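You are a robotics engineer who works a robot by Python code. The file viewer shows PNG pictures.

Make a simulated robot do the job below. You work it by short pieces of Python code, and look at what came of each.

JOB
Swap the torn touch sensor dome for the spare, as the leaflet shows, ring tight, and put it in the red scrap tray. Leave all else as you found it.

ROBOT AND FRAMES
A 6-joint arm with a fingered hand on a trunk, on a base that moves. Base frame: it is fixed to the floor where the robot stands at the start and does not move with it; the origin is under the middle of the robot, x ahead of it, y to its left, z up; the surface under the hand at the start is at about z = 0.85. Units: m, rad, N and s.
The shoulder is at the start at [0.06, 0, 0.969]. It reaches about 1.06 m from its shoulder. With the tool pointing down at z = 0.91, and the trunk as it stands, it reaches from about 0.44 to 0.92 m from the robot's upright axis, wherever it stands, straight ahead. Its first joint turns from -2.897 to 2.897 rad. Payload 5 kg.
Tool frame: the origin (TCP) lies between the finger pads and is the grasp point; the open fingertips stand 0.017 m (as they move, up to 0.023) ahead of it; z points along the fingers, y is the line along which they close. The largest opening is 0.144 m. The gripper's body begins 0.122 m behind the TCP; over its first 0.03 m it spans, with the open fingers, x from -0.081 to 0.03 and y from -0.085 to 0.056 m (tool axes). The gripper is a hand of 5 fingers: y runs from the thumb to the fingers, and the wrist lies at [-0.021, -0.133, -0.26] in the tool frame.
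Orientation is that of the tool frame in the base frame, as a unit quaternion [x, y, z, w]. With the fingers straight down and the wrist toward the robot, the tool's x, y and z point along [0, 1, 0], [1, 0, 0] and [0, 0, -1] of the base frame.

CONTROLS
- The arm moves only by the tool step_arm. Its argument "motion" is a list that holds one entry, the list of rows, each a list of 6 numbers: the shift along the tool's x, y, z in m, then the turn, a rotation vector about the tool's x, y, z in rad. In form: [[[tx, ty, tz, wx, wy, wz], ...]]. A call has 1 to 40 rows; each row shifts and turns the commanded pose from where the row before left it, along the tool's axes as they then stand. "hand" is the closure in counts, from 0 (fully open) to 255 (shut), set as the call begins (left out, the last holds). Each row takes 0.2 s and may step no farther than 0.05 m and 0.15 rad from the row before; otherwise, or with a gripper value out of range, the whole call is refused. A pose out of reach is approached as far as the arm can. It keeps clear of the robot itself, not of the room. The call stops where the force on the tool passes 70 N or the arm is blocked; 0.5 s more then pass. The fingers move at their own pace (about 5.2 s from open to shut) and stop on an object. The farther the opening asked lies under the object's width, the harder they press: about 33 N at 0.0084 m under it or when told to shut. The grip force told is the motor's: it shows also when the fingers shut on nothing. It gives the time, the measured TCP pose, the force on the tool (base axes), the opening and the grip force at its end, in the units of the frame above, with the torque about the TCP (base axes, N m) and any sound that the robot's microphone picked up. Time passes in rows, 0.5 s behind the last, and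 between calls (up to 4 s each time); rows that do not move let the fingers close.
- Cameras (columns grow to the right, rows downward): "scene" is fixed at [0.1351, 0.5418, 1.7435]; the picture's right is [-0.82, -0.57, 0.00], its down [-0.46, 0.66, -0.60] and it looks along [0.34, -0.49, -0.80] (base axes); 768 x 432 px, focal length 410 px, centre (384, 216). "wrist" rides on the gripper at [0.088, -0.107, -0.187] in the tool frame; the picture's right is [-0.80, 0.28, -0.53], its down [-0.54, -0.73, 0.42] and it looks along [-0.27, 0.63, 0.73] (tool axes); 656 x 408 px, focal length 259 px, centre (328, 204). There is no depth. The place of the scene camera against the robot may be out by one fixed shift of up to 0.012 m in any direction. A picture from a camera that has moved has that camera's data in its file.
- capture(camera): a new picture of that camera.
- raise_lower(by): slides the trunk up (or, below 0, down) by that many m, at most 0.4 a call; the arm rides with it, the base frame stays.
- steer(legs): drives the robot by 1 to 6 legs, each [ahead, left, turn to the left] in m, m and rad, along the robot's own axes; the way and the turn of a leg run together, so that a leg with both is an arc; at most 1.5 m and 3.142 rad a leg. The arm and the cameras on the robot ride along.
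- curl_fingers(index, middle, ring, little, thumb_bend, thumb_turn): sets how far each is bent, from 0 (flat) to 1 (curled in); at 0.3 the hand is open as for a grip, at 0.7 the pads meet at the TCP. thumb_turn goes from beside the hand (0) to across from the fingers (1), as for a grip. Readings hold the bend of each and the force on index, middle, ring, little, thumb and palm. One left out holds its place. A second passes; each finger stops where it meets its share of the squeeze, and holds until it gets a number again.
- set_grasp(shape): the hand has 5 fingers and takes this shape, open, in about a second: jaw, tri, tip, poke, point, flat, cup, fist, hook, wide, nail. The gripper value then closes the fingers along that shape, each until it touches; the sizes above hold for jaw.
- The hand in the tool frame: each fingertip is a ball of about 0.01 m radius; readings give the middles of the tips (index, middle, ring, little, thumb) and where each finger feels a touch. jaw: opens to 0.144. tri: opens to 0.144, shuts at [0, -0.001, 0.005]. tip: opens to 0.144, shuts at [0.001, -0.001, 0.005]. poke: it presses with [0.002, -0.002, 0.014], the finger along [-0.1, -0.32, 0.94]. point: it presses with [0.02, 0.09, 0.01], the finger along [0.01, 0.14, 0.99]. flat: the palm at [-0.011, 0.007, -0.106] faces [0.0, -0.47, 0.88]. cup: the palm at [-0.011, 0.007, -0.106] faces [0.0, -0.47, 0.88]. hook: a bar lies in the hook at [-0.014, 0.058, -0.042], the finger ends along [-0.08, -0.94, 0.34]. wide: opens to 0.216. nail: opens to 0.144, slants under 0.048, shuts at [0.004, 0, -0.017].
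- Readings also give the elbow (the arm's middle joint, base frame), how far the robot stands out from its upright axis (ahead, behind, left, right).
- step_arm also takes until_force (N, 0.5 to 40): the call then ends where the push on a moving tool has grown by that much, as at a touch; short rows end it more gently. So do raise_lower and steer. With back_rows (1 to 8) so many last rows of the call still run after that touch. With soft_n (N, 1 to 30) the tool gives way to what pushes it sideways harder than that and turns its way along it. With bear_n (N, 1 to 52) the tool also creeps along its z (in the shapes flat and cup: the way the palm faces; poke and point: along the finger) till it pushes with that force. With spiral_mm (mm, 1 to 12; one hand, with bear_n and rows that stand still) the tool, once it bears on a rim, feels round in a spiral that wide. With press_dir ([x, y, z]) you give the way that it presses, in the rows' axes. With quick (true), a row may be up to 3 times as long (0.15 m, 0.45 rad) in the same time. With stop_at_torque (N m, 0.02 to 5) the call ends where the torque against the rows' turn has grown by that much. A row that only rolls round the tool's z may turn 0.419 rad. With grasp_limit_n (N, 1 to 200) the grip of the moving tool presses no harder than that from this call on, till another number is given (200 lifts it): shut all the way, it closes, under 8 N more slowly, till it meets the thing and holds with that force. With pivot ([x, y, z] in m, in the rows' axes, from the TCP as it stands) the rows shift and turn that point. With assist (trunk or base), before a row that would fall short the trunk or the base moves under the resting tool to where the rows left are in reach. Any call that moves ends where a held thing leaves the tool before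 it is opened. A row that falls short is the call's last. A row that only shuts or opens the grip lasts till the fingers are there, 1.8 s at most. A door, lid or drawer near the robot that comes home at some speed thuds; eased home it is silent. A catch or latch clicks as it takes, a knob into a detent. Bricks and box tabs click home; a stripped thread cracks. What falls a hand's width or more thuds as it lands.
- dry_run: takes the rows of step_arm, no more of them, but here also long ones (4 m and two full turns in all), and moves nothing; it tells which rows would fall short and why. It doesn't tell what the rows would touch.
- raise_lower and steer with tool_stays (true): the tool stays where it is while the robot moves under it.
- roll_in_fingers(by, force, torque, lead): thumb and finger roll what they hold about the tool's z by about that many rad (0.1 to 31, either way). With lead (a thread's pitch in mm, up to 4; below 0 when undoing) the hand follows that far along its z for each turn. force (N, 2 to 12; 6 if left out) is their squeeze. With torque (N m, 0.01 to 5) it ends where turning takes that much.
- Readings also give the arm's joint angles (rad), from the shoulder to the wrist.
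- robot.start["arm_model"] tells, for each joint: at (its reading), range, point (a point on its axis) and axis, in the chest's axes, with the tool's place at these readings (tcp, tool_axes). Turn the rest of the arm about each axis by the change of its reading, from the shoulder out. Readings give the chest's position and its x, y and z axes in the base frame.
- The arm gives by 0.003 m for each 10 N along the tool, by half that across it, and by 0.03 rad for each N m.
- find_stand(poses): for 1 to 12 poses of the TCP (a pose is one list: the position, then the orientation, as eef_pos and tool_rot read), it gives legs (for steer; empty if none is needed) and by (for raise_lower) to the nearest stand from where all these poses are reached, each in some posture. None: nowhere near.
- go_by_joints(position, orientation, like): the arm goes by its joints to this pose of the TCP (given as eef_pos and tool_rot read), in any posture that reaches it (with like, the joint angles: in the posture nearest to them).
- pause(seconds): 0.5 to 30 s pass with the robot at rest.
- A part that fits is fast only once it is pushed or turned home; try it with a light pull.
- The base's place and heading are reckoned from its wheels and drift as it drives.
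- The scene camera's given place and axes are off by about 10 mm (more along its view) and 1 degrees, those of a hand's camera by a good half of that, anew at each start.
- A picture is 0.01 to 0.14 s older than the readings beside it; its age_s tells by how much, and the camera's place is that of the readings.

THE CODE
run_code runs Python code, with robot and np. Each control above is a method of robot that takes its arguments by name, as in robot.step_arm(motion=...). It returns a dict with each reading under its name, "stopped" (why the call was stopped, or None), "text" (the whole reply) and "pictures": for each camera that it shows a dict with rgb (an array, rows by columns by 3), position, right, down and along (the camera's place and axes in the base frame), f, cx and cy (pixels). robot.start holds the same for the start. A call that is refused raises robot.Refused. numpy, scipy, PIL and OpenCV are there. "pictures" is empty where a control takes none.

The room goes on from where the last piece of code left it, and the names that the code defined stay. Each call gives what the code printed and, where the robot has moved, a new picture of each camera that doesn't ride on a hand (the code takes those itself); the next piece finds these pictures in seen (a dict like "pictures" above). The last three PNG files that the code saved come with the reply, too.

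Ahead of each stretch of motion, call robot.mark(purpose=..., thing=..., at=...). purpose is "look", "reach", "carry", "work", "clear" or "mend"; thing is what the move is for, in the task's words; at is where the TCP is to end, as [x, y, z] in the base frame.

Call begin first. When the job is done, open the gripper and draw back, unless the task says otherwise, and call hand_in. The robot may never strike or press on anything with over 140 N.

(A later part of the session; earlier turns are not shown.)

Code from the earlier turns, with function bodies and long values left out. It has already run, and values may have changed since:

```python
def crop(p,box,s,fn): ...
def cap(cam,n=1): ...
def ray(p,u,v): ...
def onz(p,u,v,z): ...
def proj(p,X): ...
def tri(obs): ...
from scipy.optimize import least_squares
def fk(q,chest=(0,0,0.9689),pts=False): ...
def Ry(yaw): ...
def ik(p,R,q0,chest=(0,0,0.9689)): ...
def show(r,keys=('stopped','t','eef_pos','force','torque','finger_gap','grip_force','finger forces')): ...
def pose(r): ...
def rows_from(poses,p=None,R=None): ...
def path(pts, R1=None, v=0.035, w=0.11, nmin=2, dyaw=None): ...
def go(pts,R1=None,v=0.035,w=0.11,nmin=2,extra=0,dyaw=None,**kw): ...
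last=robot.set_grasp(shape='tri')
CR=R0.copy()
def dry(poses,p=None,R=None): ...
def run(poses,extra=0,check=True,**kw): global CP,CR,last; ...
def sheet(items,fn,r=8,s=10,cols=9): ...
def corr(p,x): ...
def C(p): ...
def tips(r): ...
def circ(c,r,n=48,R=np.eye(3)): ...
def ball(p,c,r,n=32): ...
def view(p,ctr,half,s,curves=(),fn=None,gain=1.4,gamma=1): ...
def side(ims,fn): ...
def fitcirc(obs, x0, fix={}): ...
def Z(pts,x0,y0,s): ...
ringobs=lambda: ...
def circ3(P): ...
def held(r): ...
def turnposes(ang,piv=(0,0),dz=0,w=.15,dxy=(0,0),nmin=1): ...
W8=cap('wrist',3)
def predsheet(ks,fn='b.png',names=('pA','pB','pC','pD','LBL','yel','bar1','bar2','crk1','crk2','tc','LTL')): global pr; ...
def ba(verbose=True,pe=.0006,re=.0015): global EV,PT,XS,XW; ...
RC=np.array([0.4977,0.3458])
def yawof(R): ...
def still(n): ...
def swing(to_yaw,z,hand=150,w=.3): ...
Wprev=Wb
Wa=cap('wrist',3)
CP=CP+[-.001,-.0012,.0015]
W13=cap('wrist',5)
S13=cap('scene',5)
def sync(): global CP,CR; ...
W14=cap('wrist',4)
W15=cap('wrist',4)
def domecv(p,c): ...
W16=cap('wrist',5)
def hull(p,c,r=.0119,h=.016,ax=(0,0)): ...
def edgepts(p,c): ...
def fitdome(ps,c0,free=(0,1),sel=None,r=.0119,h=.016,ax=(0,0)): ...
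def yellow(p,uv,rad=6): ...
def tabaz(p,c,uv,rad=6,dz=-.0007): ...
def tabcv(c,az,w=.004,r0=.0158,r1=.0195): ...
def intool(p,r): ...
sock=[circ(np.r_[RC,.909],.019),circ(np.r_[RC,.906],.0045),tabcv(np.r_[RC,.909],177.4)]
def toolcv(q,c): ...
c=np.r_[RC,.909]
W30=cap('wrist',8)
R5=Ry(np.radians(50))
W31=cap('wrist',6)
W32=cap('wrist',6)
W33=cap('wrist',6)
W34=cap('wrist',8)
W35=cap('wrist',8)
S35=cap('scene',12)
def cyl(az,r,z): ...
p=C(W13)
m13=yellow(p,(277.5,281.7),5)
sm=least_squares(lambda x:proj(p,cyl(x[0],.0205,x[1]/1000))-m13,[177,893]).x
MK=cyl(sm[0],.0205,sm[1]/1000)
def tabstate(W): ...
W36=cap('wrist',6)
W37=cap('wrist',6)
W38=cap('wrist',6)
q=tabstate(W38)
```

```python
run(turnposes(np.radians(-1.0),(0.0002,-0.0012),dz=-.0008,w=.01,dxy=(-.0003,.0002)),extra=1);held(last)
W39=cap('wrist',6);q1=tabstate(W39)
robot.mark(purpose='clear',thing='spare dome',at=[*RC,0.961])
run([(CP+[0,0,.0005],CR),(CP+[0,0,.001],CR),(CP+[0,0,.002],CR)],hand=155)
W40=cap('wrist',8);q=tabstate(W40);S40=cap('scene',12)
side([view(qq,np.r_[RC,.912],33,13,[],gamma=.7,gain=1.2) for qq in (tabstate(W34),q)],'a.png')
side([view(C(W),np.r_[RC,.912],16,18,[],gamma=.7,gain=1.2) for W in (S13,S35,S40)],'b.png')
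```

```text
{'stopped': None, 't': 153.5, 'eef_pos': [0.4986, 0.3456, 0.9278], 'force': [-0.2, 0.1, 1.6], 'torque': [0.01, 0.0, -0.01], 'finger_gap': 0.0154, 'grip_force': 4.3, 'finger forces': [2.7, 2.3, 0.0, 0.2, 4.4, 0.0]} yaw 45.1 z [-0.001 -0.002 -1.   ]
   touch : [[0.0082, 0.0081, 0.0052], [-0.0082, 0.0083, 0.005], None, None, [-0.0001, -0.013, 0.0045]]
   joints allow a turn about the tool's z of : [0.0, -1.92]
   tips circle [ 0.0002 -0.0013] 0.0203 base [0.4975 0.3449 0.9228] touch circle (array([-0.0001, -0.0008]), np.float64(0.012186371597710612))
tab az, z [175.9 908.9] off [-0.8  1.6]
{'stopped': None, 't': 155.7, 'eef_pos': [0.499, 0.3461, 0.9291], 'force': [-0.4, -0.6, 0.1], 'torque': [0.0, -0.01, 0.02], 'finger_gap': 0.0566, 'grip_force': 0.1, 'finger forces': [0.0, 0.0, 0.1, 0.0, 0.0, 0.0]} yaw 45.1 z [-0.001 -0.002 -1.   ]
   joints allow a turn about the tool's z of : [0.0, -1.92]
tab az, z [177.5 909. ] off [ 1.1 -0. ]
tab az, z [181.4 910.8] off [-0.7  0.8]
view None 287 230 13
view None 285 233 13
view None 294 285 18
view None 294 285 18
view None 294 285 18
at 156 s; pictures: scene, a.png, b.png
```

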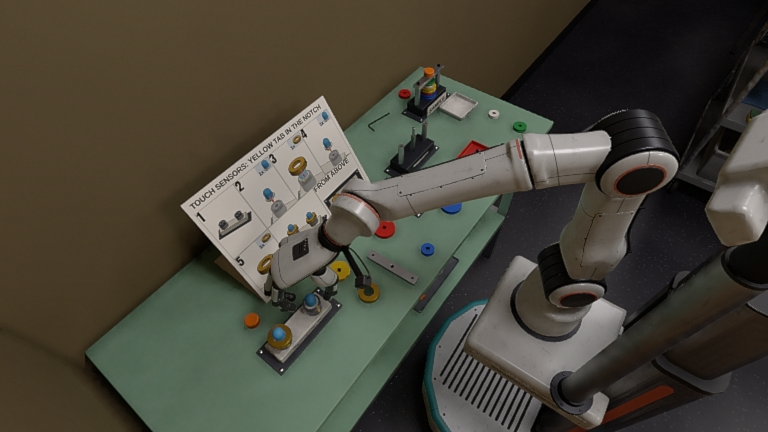

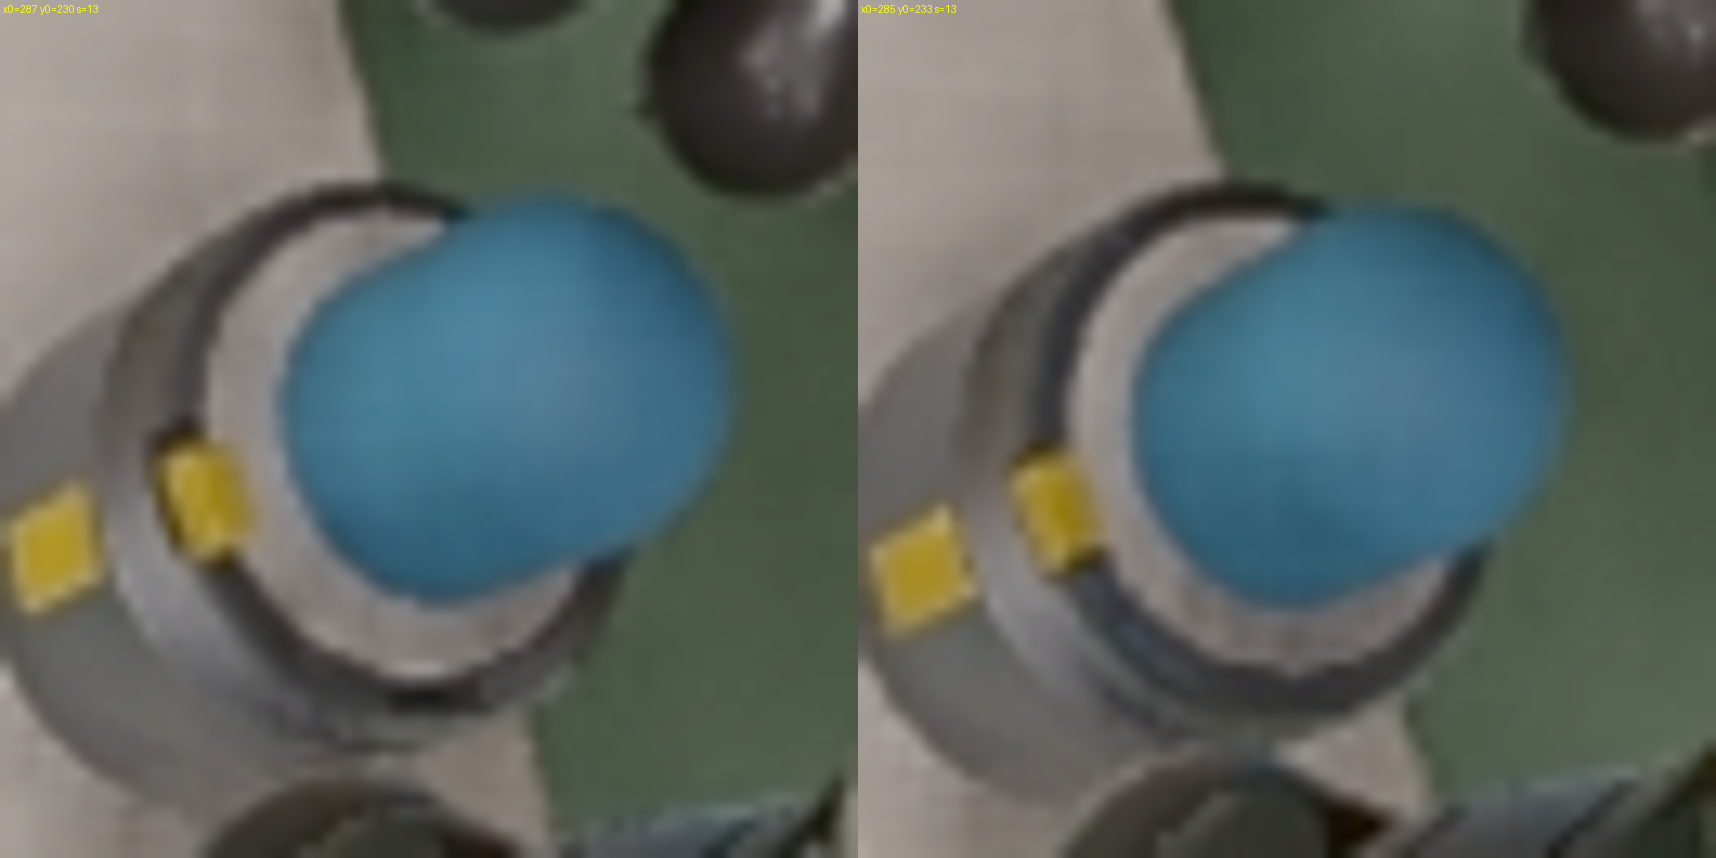

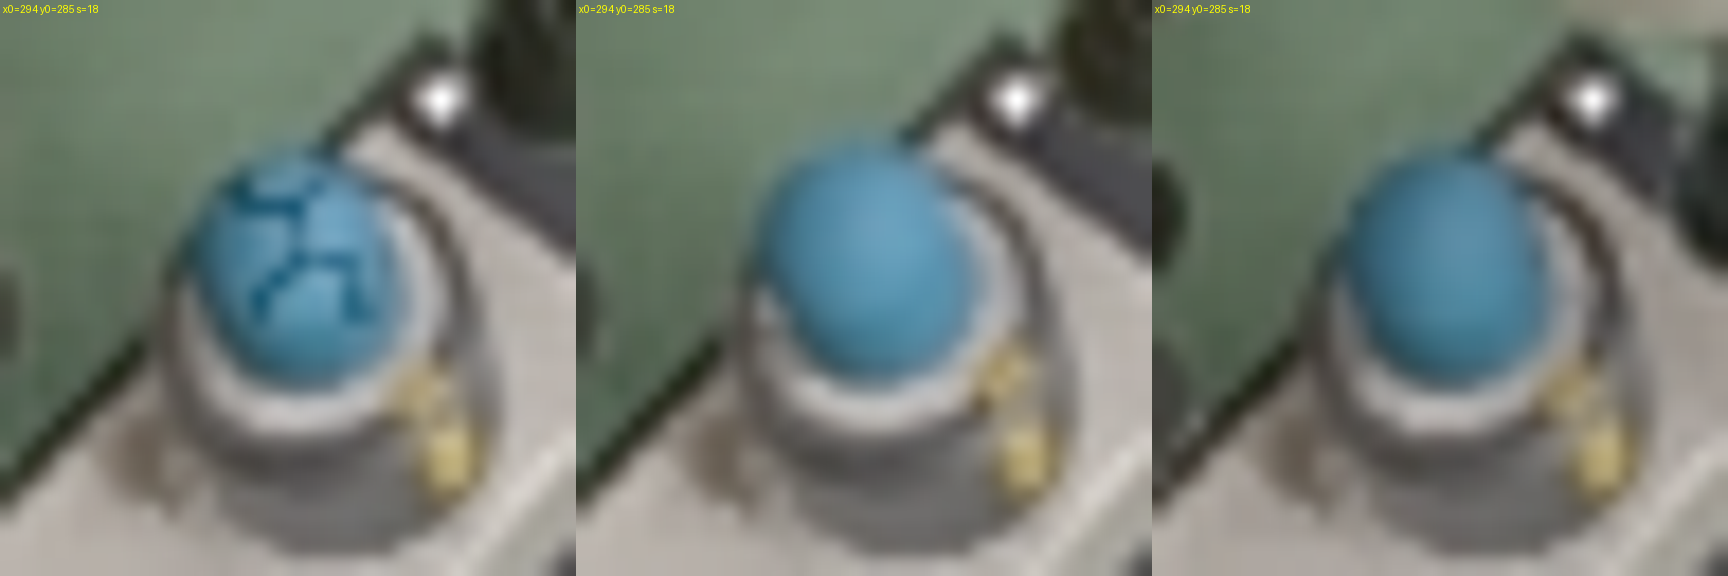

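```python
sync();go([0.4975,0.345,0.9606],R5,v=.015)
W41=cap('wrist',8);q=tabstate(W41)
side([view(qq,np.r_[RC,.912],29,15,[],gamma=.7,gain=1.2) for qq in (tabstate(W13),q)],'a.png')
robot.mark(purpose='reach',thing='ring',at=[0.422,0.236,0.868])
sync();R7=Ry(np.radians(70))
go([[0.47,0.31,0.975],[0.422,0.236,0.96],[0.422,0.236,0.89]],R7,v=.03,hand=145)
W42=cap('wrist',6);r42=last;S42=cap('scene',6)
rc=np.array([.422,.236,.8628]);rcv=lambda c:[circ(c,.0245),circ(c-[0,0,.012],.0245),circ(c,.0128)]
side([view(C(W42),rc,40,10,rcv(rc),gamma=.7,gain=1.2),view(C(S35),rc,18,20,rcv(rc),gamma=.7,gain=1.2)],'b.png')
```

```text
{'stopped': None, 't': 157.0, 'eef_pos': [0.4966, 0.3453, 0.9608], 'force': [0.6, 0.2, 0.9], 'torque': [0.02, 0.01, 0.0], 'finger_gap': 0.0566, 'grip_force': 0.1, 'finger forces': [0.1, 0.1, 0.1, 0.0, 0.0, 0.1]} yaw 49.9 z [ 0.001  0.002 -1.   ]
   joints allow a turn about the tool's z of : [2.793, -1.745]
tab az, z [177.4 909.5] off [-0.4  0.7]
tab az, z [177.  908.4] off [-0.  0.]
view None 274 244 15
view None 274 243 15
{'stopped': None, 't': 159.0, 'eef_pos': [0.4213, 0.2358, 0.8908], 'force': [0.2, 1.1, 0.0], 'torque': [-0.04, 0.01, 0.0], 'finger_gap': 0.0614, 'grip_force': 0.1, 'finger forces': [0.0, 0.0, 0.1, 0.0, 0.0, 0.0]} yaw 70.0 z [-0.004  0.001 -1.   ]
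   joints allow a turn about the tool's z of : [0.349, -1.396]
view None 274 227 10
view None 350 273 20
at 159 s; pictures: scene, a.png, b.png
```

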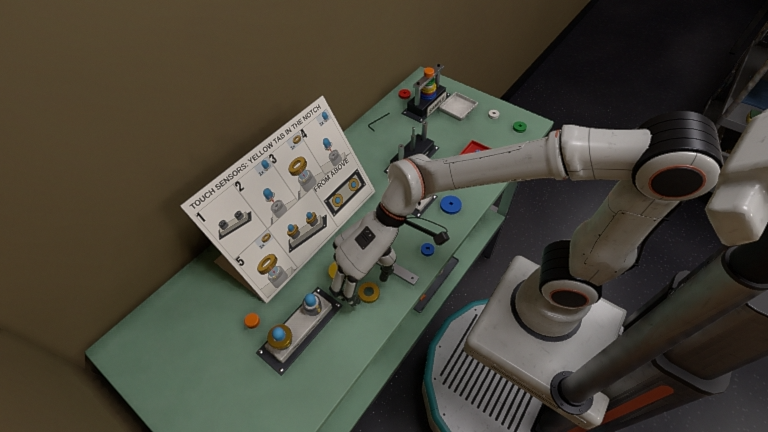

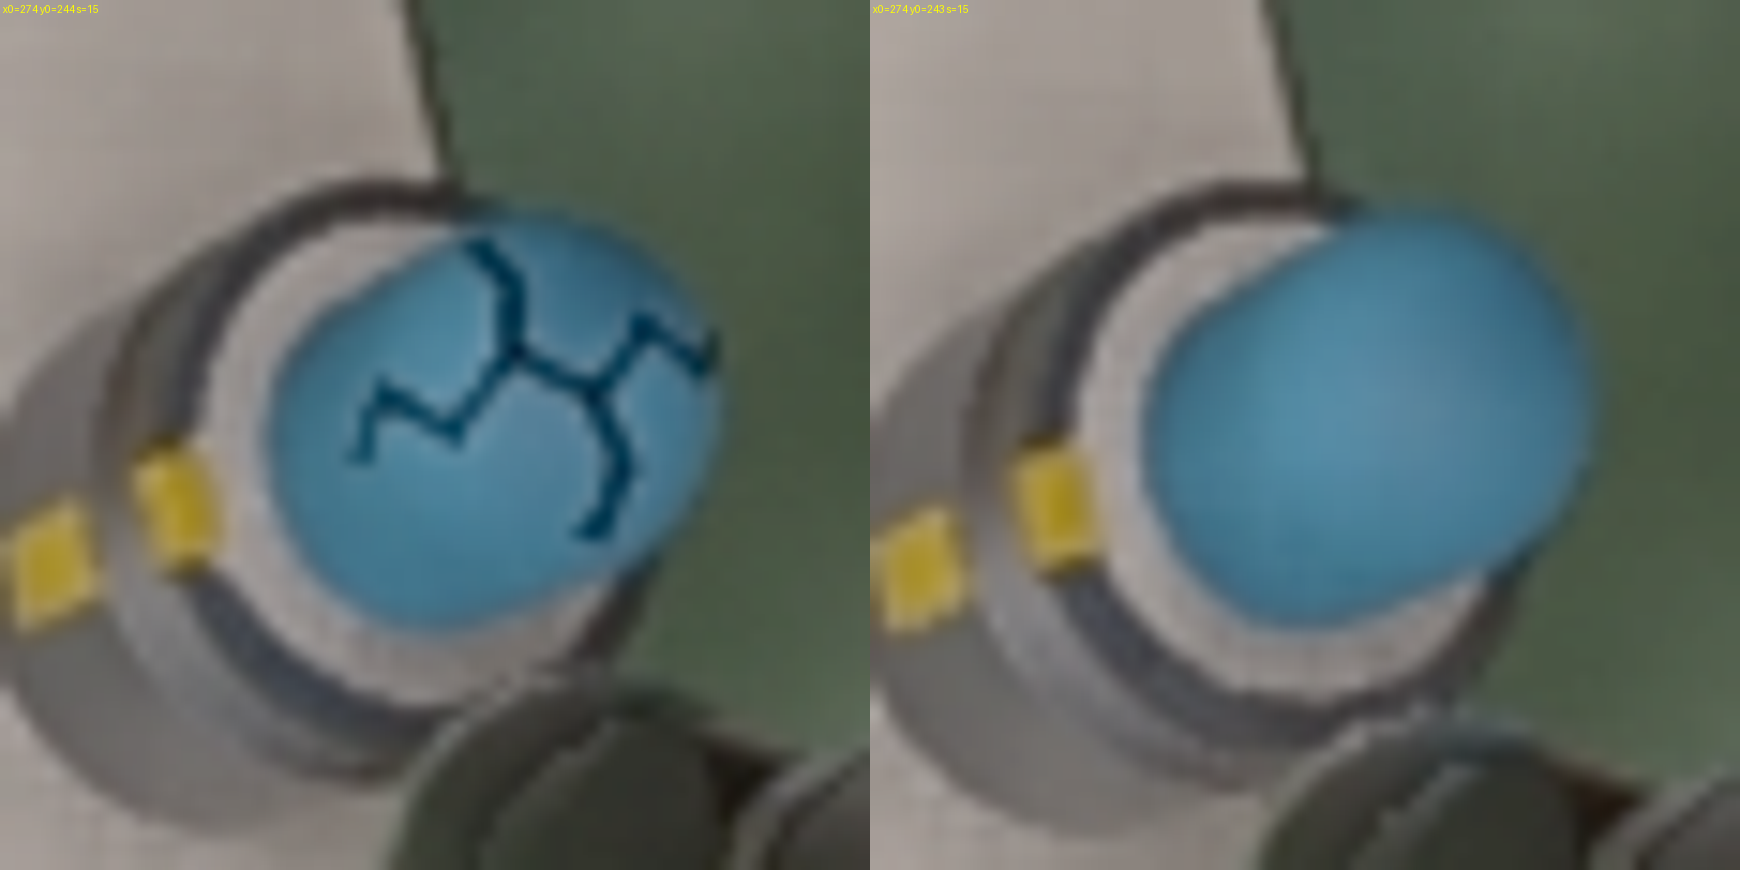

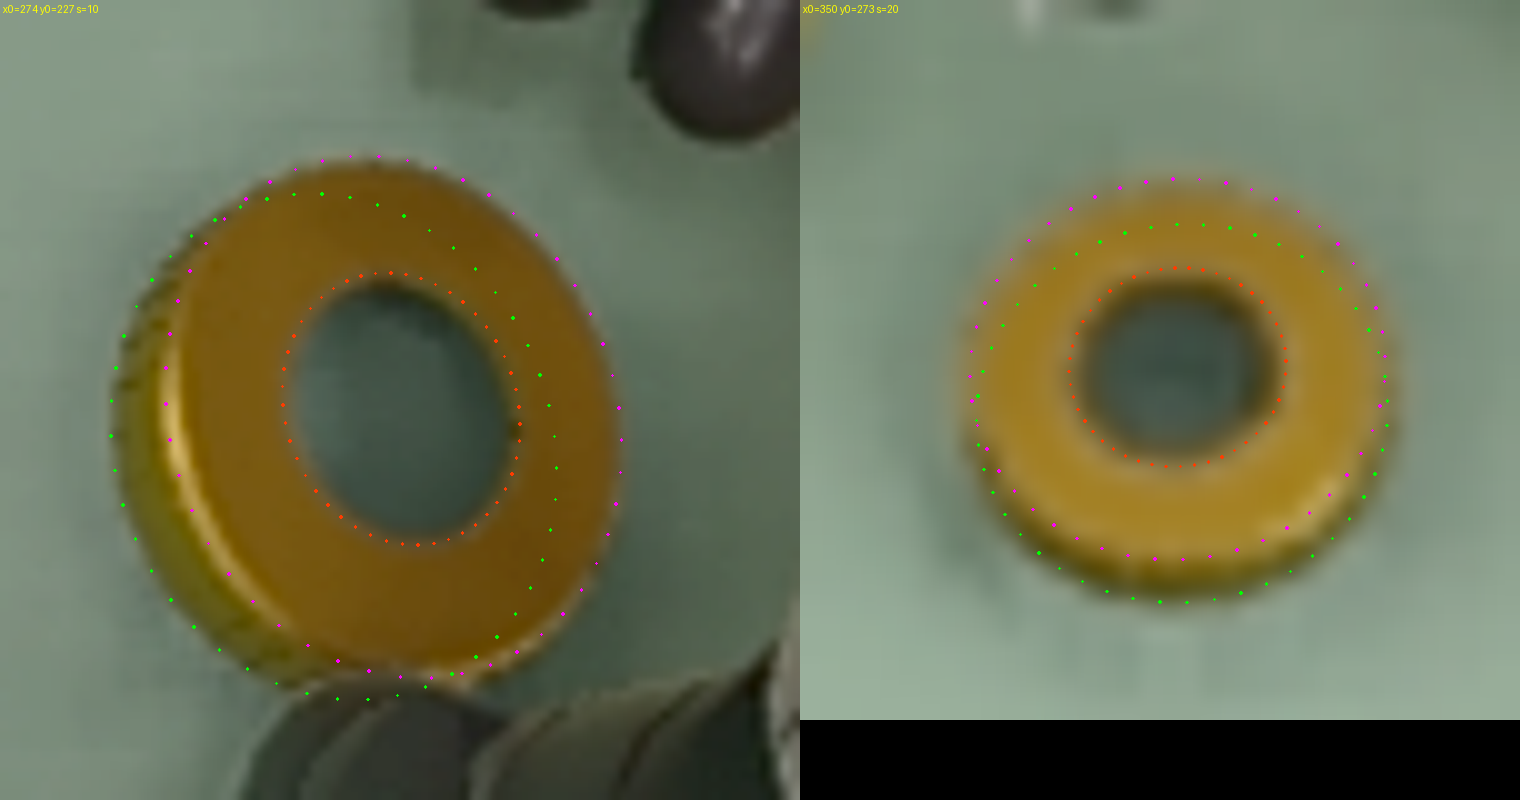

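```python
sync()
go([0.422,0.2358,0.866],R7,v=.004,until_force=3);print(last['fingertips'])
run([],extra=3,hand=255,grasp_limit_n=12);held(last);print(last['fingertips'])
W43=cap('wrist',6);r43=last
view(C(W43),rc,42,10,rcv(rc),'a.png',gamma=.7,gain=1.2)
```

```text
{'stopped': "stopped in row 9: the force on the tool changed by as much as was asked; the commanded pose now lies on the row's line, as far along as the tool got", 't': 161.5, 'eef_pos': [0.4235, 0.235, 0.8671], 'force': [-0.2, 0.1, 1.2], 'torque': [-0.02, 0.01, -0.01], 'finger_gap': 0.0618, 'grip_force': 0.0, 'finger forces': [0.1, 0.0, 0.0, 0.1, 0.8, 0.0]} yaw 69.9 z [ 0.004 -0.001 -1.   ]
   touch : [None, None, None, None, [0.0061, -0.0479, 0.0168]]
   joints allow a turn about the tool's z of : [0.349, -1.396]
   stopped in row 9 : the force on the tool changed by as much as was asked; the commanded pose now lies on the row's line, as far along as the tool got
[[0.012, 0.0412, 0.0048], [-0.0116, 0.0407, 0.0066], [-0.0351, -0.0098, -0.0787], [-0.051, -0.0126, -0.0886], [0.0001, -0.0426, 0.0042]]
{'stopped': None, 't': 163.6, 'eef_pos': [0.4235, 0.235, 0.8674], 'force': [0.3, 0.3, 2.2], 'torque': [-0.03, 0.05, 0.0], 'finger_gap': 0.0391, 'grip_force': 12.4, 'finger forces': [5.7, 6.1, 0.0, 0.1, 13.5, 0.1]} yaw 69.9 z [ 0.004 -0.001 -1.   ]
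   mean force : [-0.22, -0.61, 1.77]
   touch : [[0.008, 0.0256, 0.0055], [-0.0085, 0.0234, 0.0046], None, None, [0.0008, -0.0256, 0.0064]]
   joints allow a turn about the tool's z of : [0.349, -1.396]
   tips circle [0.0011 0.0005] 0.0323 base [0.4227 0.2359 0.8624] touch circle (array([0.003 , 0.0002]), np.float64(0.02589105528724063))
[[0.0116, 0.0311, 0.006], [-0.0131, 0.0296, 0.0049], [-0.0352, -0.0097, -0.0904], [-0.0516, -0.0089, -0.0983], [0.0, -0.0318, 0.005]]
view a.png 283 218 10
at 164 s; pictures: scene, a.png
```

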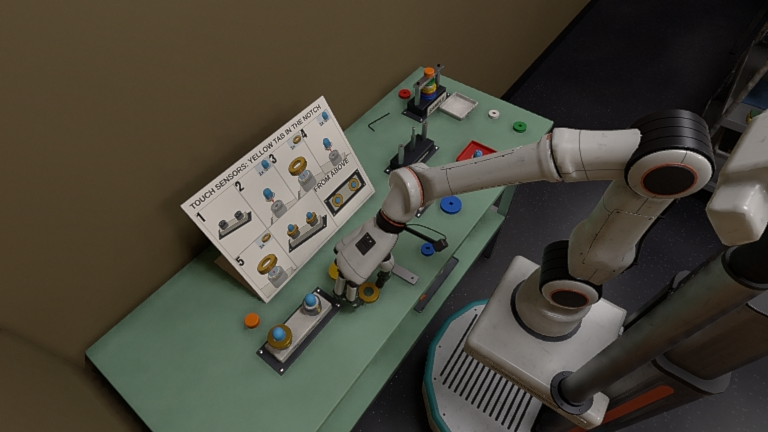

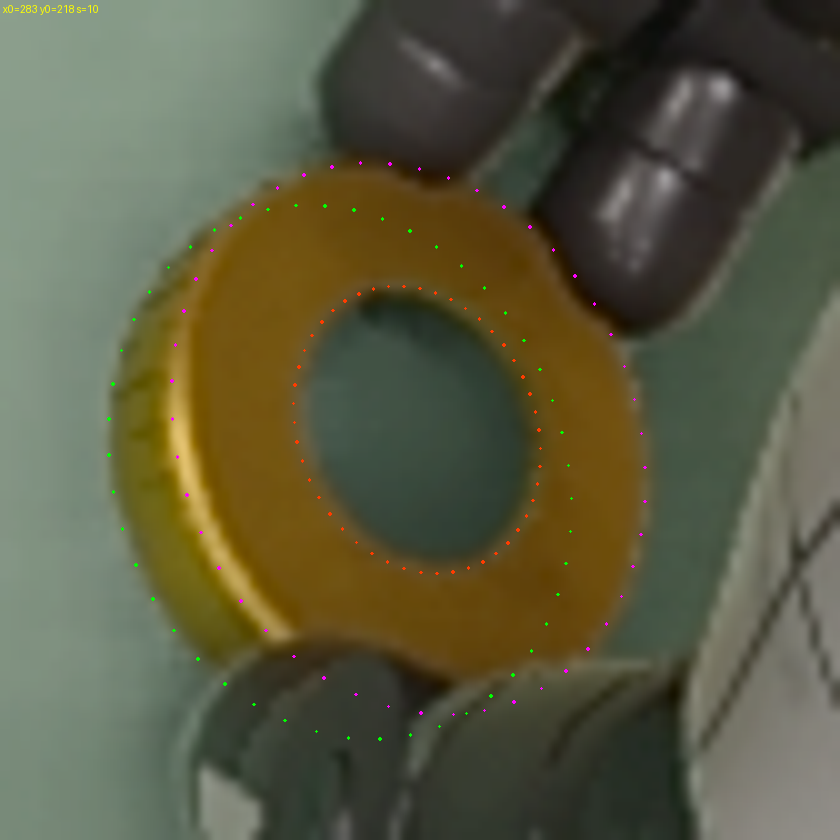

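```python
robot.mark(purpose='carry',thing='ring',at=[*RC,0.921])
sync();R11=Ry(np.radians(112));RH=np.array([.0016,.0003,0])
tg=np.r_[RC,0.96]-R11@RH
go([CP+[0,0,.09],[0.44,0.26,0.99],tg+[0,0,.03],tg],R11,v=.025);held(last)
W44=cap('wrist',6);r44=last;S44=cap('scene',6)
ims=[]
for W,r in ((W43,r43),(W44,r44)):
    t,R=pose(r);cc=t+R@[.0016,.0003,.0046];ims.append(view(C(W),(315,263),48,9,rcv(cc)+(sock[:1] if W is W44 else []),gamma=.7,gain=1.2))
side(ims,'a.png');print(cc)
```

```text
{'stopped': None, 't': 166.3, 'eef_pos': [0.4994, 0.3466, 0.9588], 'force': [0.4, 0.6, -0.2], 'torque': [0.0, 0.05, 0.03], 'finger_gap': 0.0403, 'grip_force': 11.7, 'finger forces': [5.4, 6.1, 0.0, 0.0, 11.5, 0.1]} yaw 112.1 z [-0.002 -0.    -1.   ]
   touch : [[0.0081, 0.025, 0.0059], [-0.0083, 0.0234, 0.005], None, None, [0.0003, -0.0233, 0.0039]]
   joints allow a turn about the tool's z of : [3.84, -0.698]
   tips circle [0.0011 0.0003] 0.0325 base [0.4983 0.3465 0.9538] touch circle (array([0.0021, 0.0012]), np.float64(0.02455122766822461))
view None 267 215 9
view None 267 215 9
[0.4978 0.3463 0.9542]
at 166 s; pictures: scene, a.png
```

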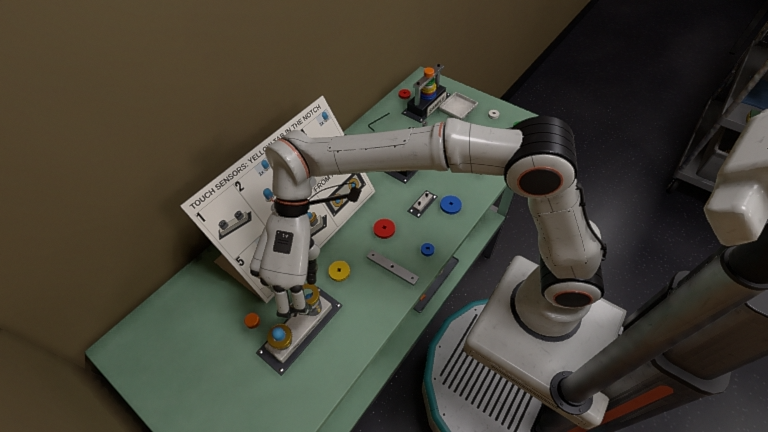

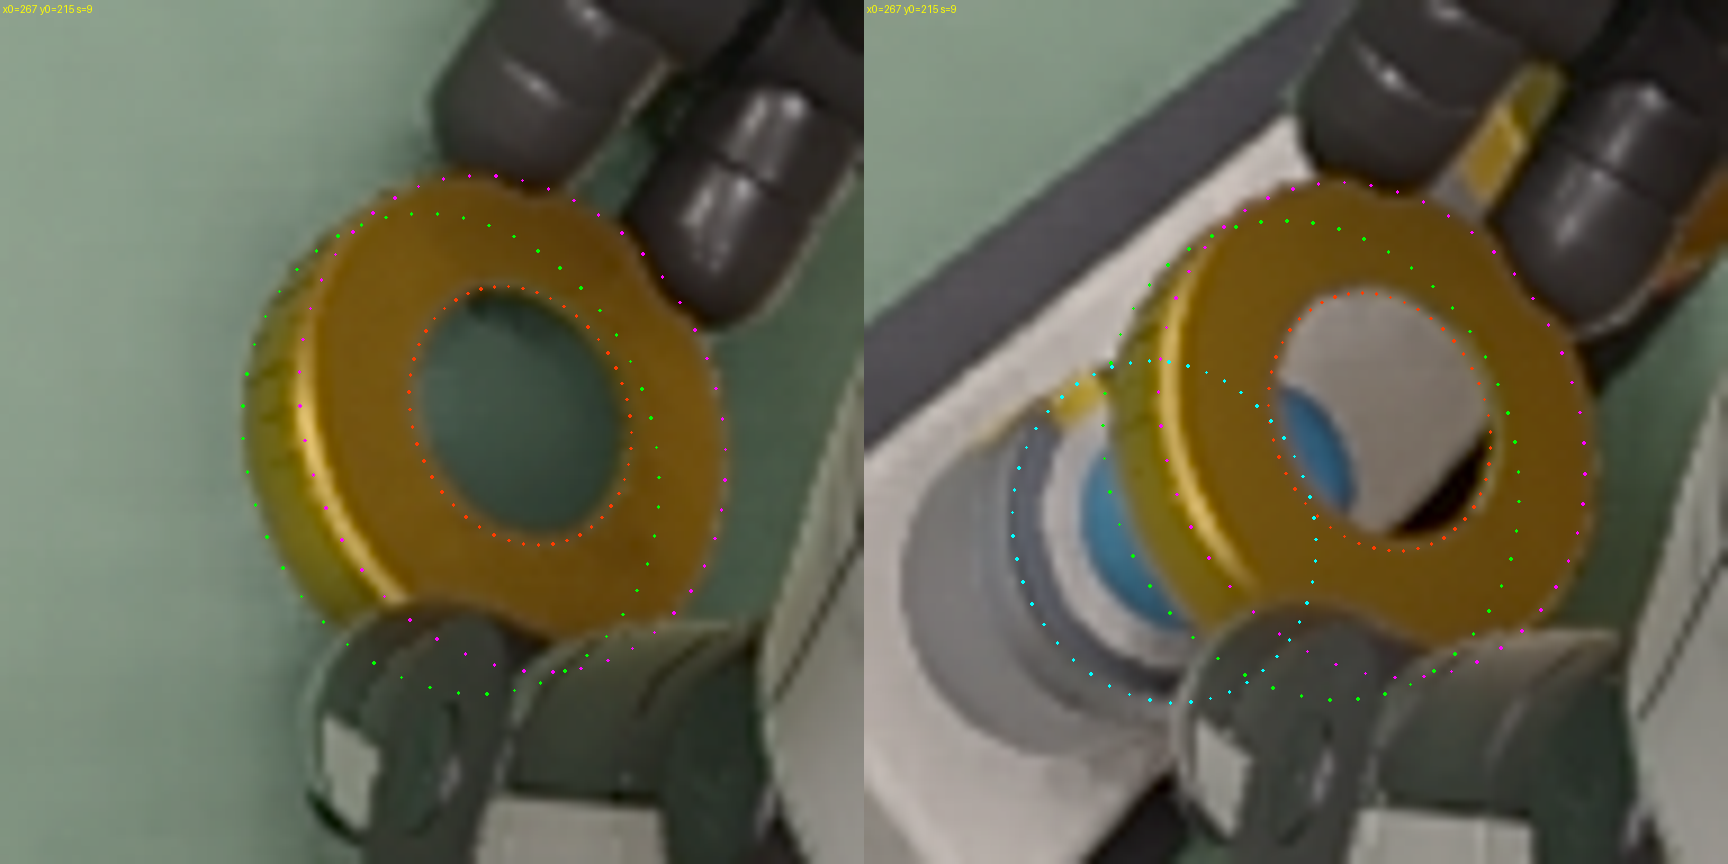

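```python
sync()
go([CP[0]-.0004,CP[1]-.0008,0.934],R11,v=.006,extra=1);held(last)
W45=cap('wrist',6);r45=last;S45=cap('scene',6)
t,R=pose(last);cc=t+R@[.0016,.0003,.0046];print(cc)
body=lambda:[circ(np.r_[RC,.876],.020)]
side([view(C(W44),np.r_[RC,.915],45,9,body(),gamma=.7,gain=1.2),view(C(W45),np.r_[RC,.92],42,11,rcv(cc)+body()+[ball(C(W45),np.r_[RC,.924],.012)],gamma=.7,gain=1.2)],'a.png')
```

```text
{'stopped': None, 't': 168.3, 'eef_pos': [0.4981, 0.3461, 0.9338], 'force': [-0.8, 0.3, -0.5], 'torque': [-0.03, 0.03, 0.0], 'finger_gap': 0.0401, 'grip_force': 11.8, 'finger forces': [6.3, 6.6, 0.0, 0.1, 11.9, 0.0]} yaw 112.1 z [ 0.001  0.004 -1.   ]
   touch : [[0.0097, 0.0242, 0.0058], [-0.0081, 0.0233, 0.0055], None, None, [0.0002, -0.024, 0.0046]]
   joints allow a turn about the tool's z of : [1.222, -0.698]
   tips circle [0.0026 0.0004] 0.0327 base [0.4955 0.3455 0.9288] touch circle (array([0.002 , 0.0007]), np.float64(0.02475120898866139))
[0.4965 0.3458 0.9292]
view None 258 227 9
view None 278 220 11
at 168 s; pictures: scene, a.png
```

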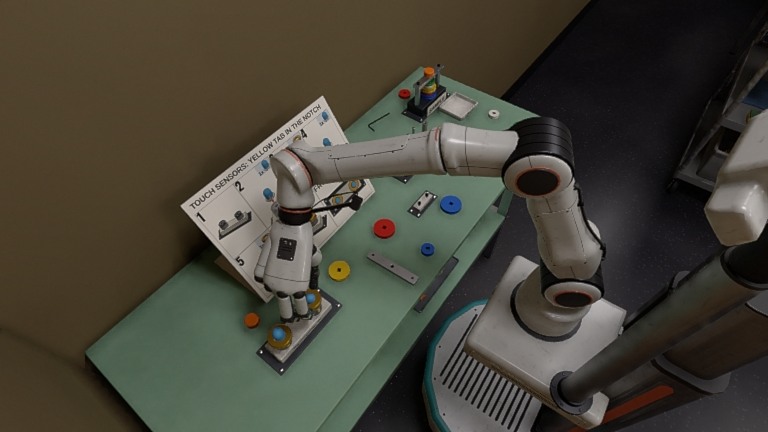

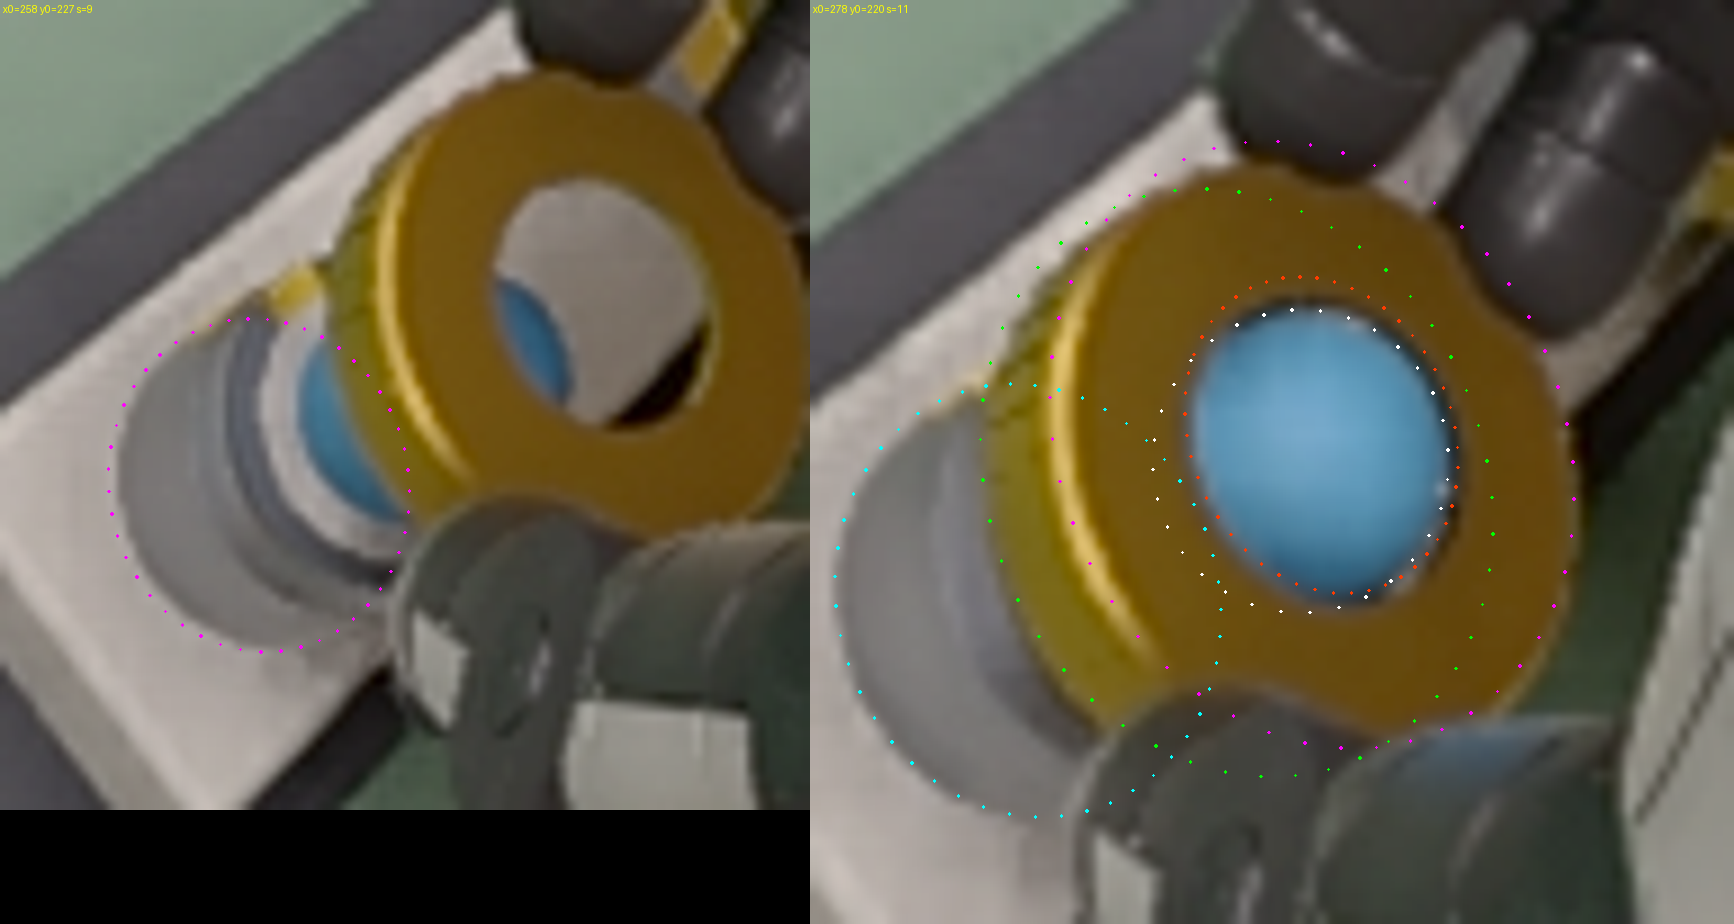

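```python
CP0=CP.copy();CR0=CR.copy()
go([CP[0]-.0004,CP[1]+.0003,0.917],R11,v=.002,until_force=4);held(last)
W46=cap('wrist',6);r46=last;S46=cap('scene',6)
t,R=pose(last);cc=t+R@[.0016,.0003,.0046];print(cc)
side([view(C(W),np.r_[RC,.912],42,10,rcv(np.r_[RC,.9163])+body(),gamma=.7,gain=1.2) for W in (Wprev,W46)],'a.png')
```

```text
{'stopped': "stopped in row 10: the force on the tool changed by as much as was asked; the commanded pose now lies on the row's line, as far along as the tool got", 't': 170.8, 'eef_pos': [0.4986, 0.3462, 0.9223], 'force': [-0.7, -2.5, 2.2], 'torque': [0.0, 0.01, 0.03], 'finger_gap': 0.0403, 'grip_force': 12.3, 'finger forces': [6.9, 6.0, 0.0, 0.0, 13.3, 0.0]} yaw 112.1 z [ 0.002  0.002 -1.   ]
   touch : [[0.0079, 0.0247, 0.0044], [-0.0078, 0.0214, 0.0052], None, None, [0.0009, -0.0236, 0.0043]]
   joints allow a turn about the tool's z of : [1.047, -0.698]
   stopped in row 10 : the force on the tool changed by as much as was asked; the commanded pose now lies on the row's line, as far along as the tool got
   tips circle [ 0.0009 -0.0003] 0.0325 base [0.4979 0.3456 0.9173] touch circle (array([0.0048, 0.0005]), np.float64(0.02440550686328464))
[0.497  0.3459 0.9177]
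view None 281 219 10
view None 281 221 10
at 171 s; pictures: scene, a.png
```

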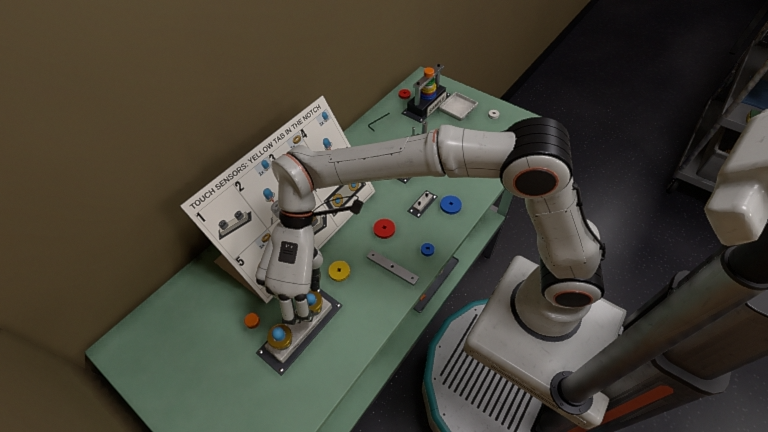

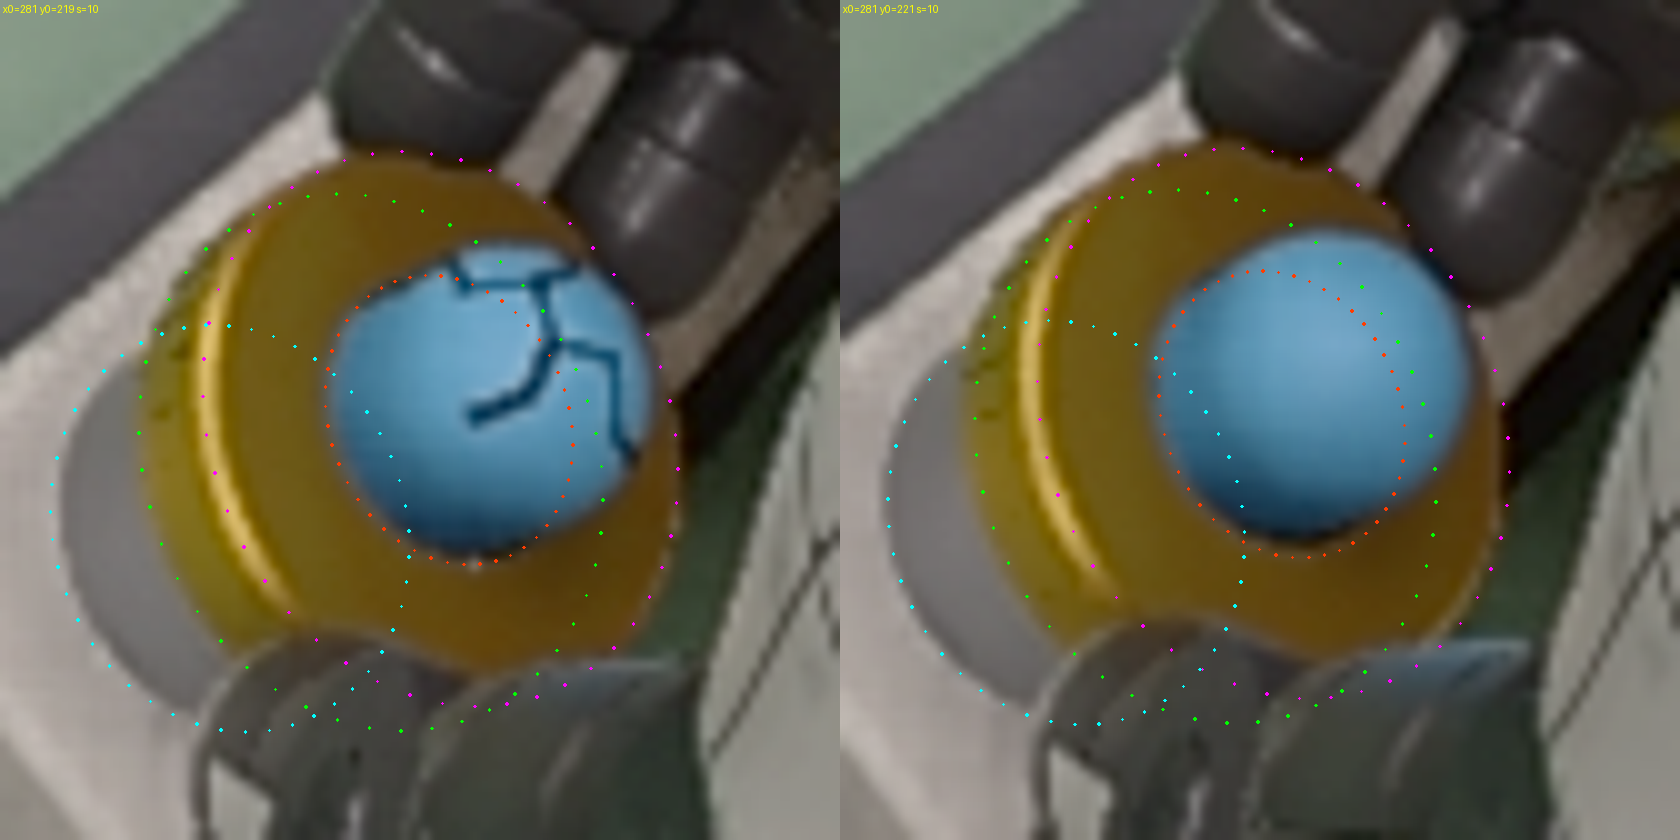

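```python
robot.mark(purpose='work',thing='ring',at=[*RC,0.913])
CR=R11.copy()
run(turnposes(np.radians(-72),(0.0014,0.0003),w=.12,dxy=(-.0003,-.001)),extra=2,bear_n=4,stop_at_torque=0.2);held(last)
W47=cap('wrist',6);r47=last
side([view(C(W),np.r_[RC,.912],42,10,rcv(np.r_[RC,.9163])+body(),gamma=.7,gain=1.2) for W in (W8,W47)],'a.png')
```

```text
{'stopped': None, 't': 173.9, 'eef_pos': [0.4985, 0.344, 0.9222], 'force': [2.2, 1.7, 3.5], 'torque': [0.0, 0.0, 0.07], 'finger_gap': 0.0404, 'grip_force': 12.1, 'finger forces': [6.7, 7.3, 0.0, 0.1, 10.8, 0.1]} yaw 39.9 z [ 0.003  0.005 -1.   ]
   mean force : [2.18, -0.05, 3.01]
   touch : [[0.0075, 0.0248, 0.0046], [-0.0095, 0.0232, 0.0063], None, None, [-0.0002, -0.0234, 0.0049]]
   joints allow a turn about the tool's z of : [0.0, 0.0]
   tips circle [ 0.0026 -0.0002] 0.0323 base [0.4967 0.3459 0.9172] touch circle (array([0.0012, 0.0011]), np.float64(0.024535976998687595))
view None 285 214 10
view None 281 220 10
at 174 s; pictures: scene, a.png
```

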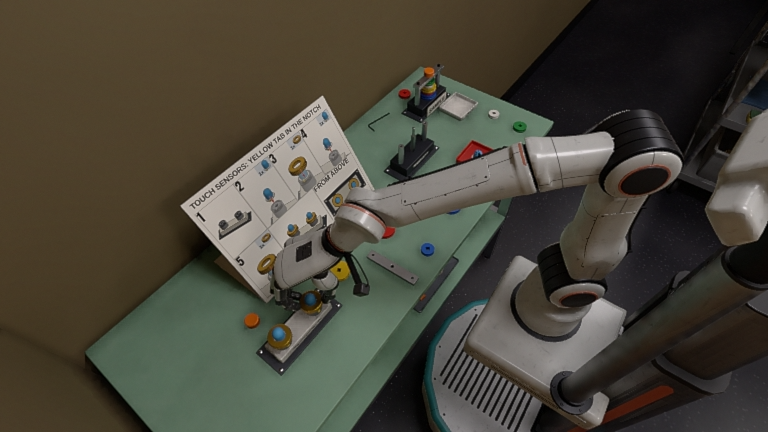

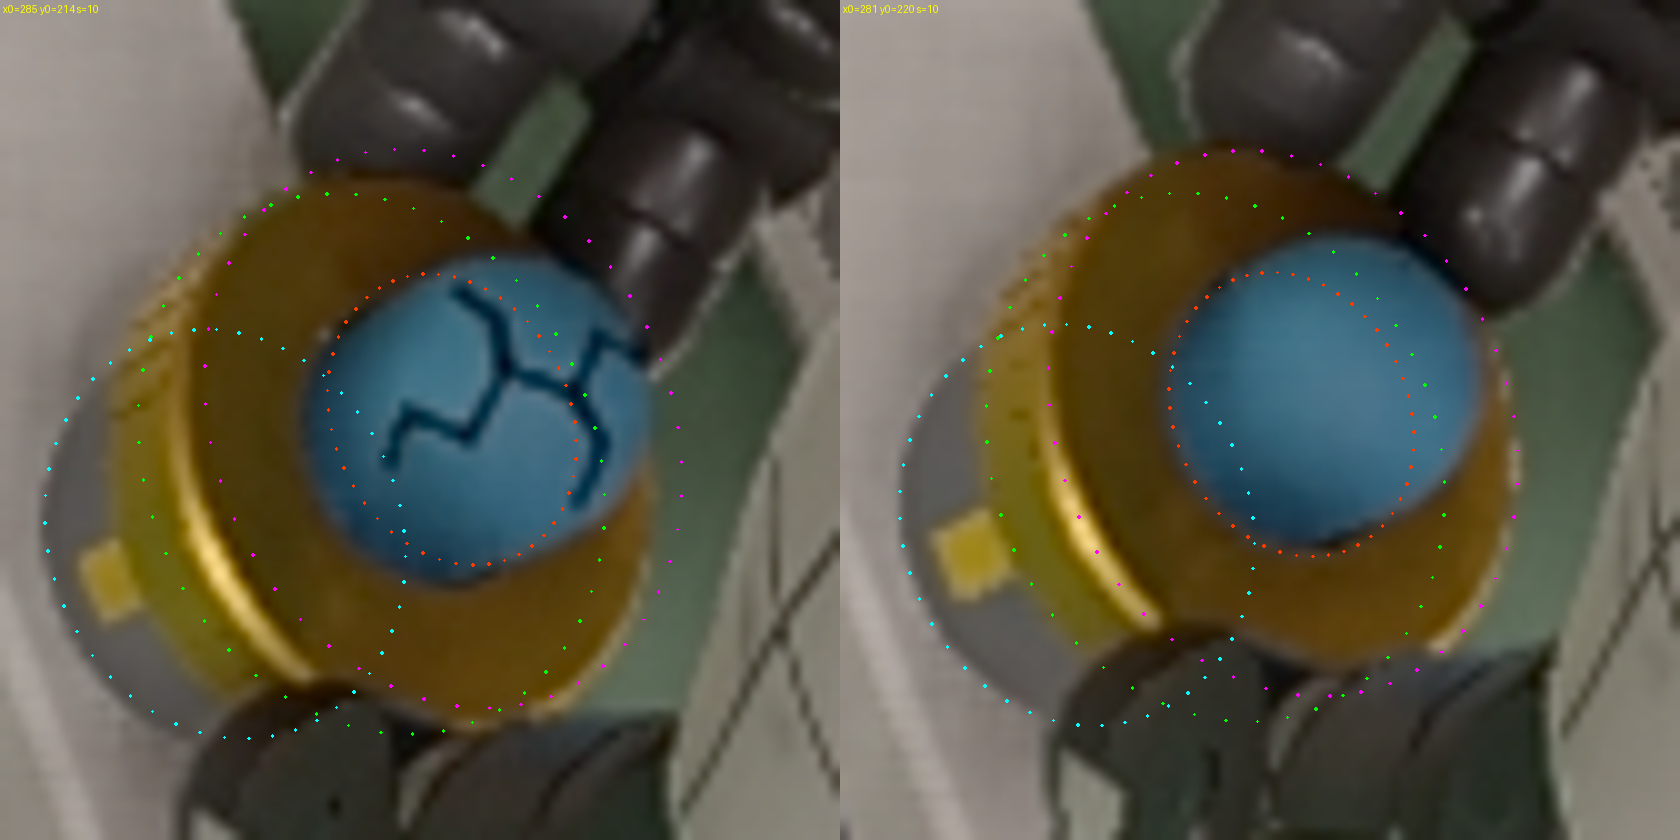

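```python
CR=Ry(np.radians(40))
run(turnposes(np.radians(-125),(0.0014,0.0003),w=.2,dxy=(.0003,-.0003)),extra=2,bear_n=4,stop_at_torque=0.2);held(last)
DONE=112-yawof(pose(last)[1]);print(DONE)
if not last['stopped']:
    CR=Ry(np.radians(-85))
    go(CP+[0,0,.004],v=.002,extra=2);held(last)
W48=cap('wrist',6);r48=last
side([view(C(W),np.r_[RC,.912],42,10,rcv(np.r_[RC,.9163])+body(),gamma=.7,gain=1.2) for W in (Wa,W48)],'a.png')
```

```text
{'stopped': None, 't': 176.8, 'eef_pos': [0.4971, 0.346, 0.9195], 'force': [1.4, 3.1, 3.9], 'torque': [0.05, 0.0, 0.06], 'finger_gap': 0.0404, 'grip_force': 12.5, 'finger forces': [5.9, 5.4, 0.1, 0.0, 13.2, 0.0]} yaw -84.8 z [ 0.004 -0.002 -1.   ]
   mean force : [0.93, 2.67, 4.84]
   touch : [[0.0084, 0.0239, 0.0047], [-0.009, 0.0221, 0.0049], None, None, [0.0012, -0.0245, 0.005]]
   joints allow a turn about the tool's z of : [0.698, -1.92]
   tips circle [ 0.0024 -0.0004] 0.0326 base [0.4994 0.3467 0.9145] touch circle (array([0.0021, 0.0001]), np.float64(0.024621683174432342))
196.84194870139578
{'stopped': None, 't': 178.1, 'eef_pos': [0.4964, 0.3454, 0.9222], 'force': [2.9, 1.7, -1.1], 'torque': [0.03, 0.02, 0.03], 'finger_gap': 0.0403, 'grip_force': 11.7, 'finger forces': [6.3, 5.3, 0.1, 0.1, 11.8, 0.0]} yaw -84.8 z [ 0.004 -0.002 -1.   ]
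   mean force : [2.73, 1.6, -0.75]
   touch : [[0.0085, 0.0241, 0.0046], [-0.0094, 0.0213, 0.0057], None, None, [-0.0001, -0.0241, 0.0049]]
   joints allow a turn about the tool's z of : [0.698, -1.92]
   tips circle [ 0.0015 -0.0003] 0.0328 base [0.4979 0.3458 0.9172] touch circle (array([0.0031, 0.0002]), np.float64(0.0245075341443527))
view None 281 218 10
view None 279 220 10
at 178 s; pictures: scene, a.png
```

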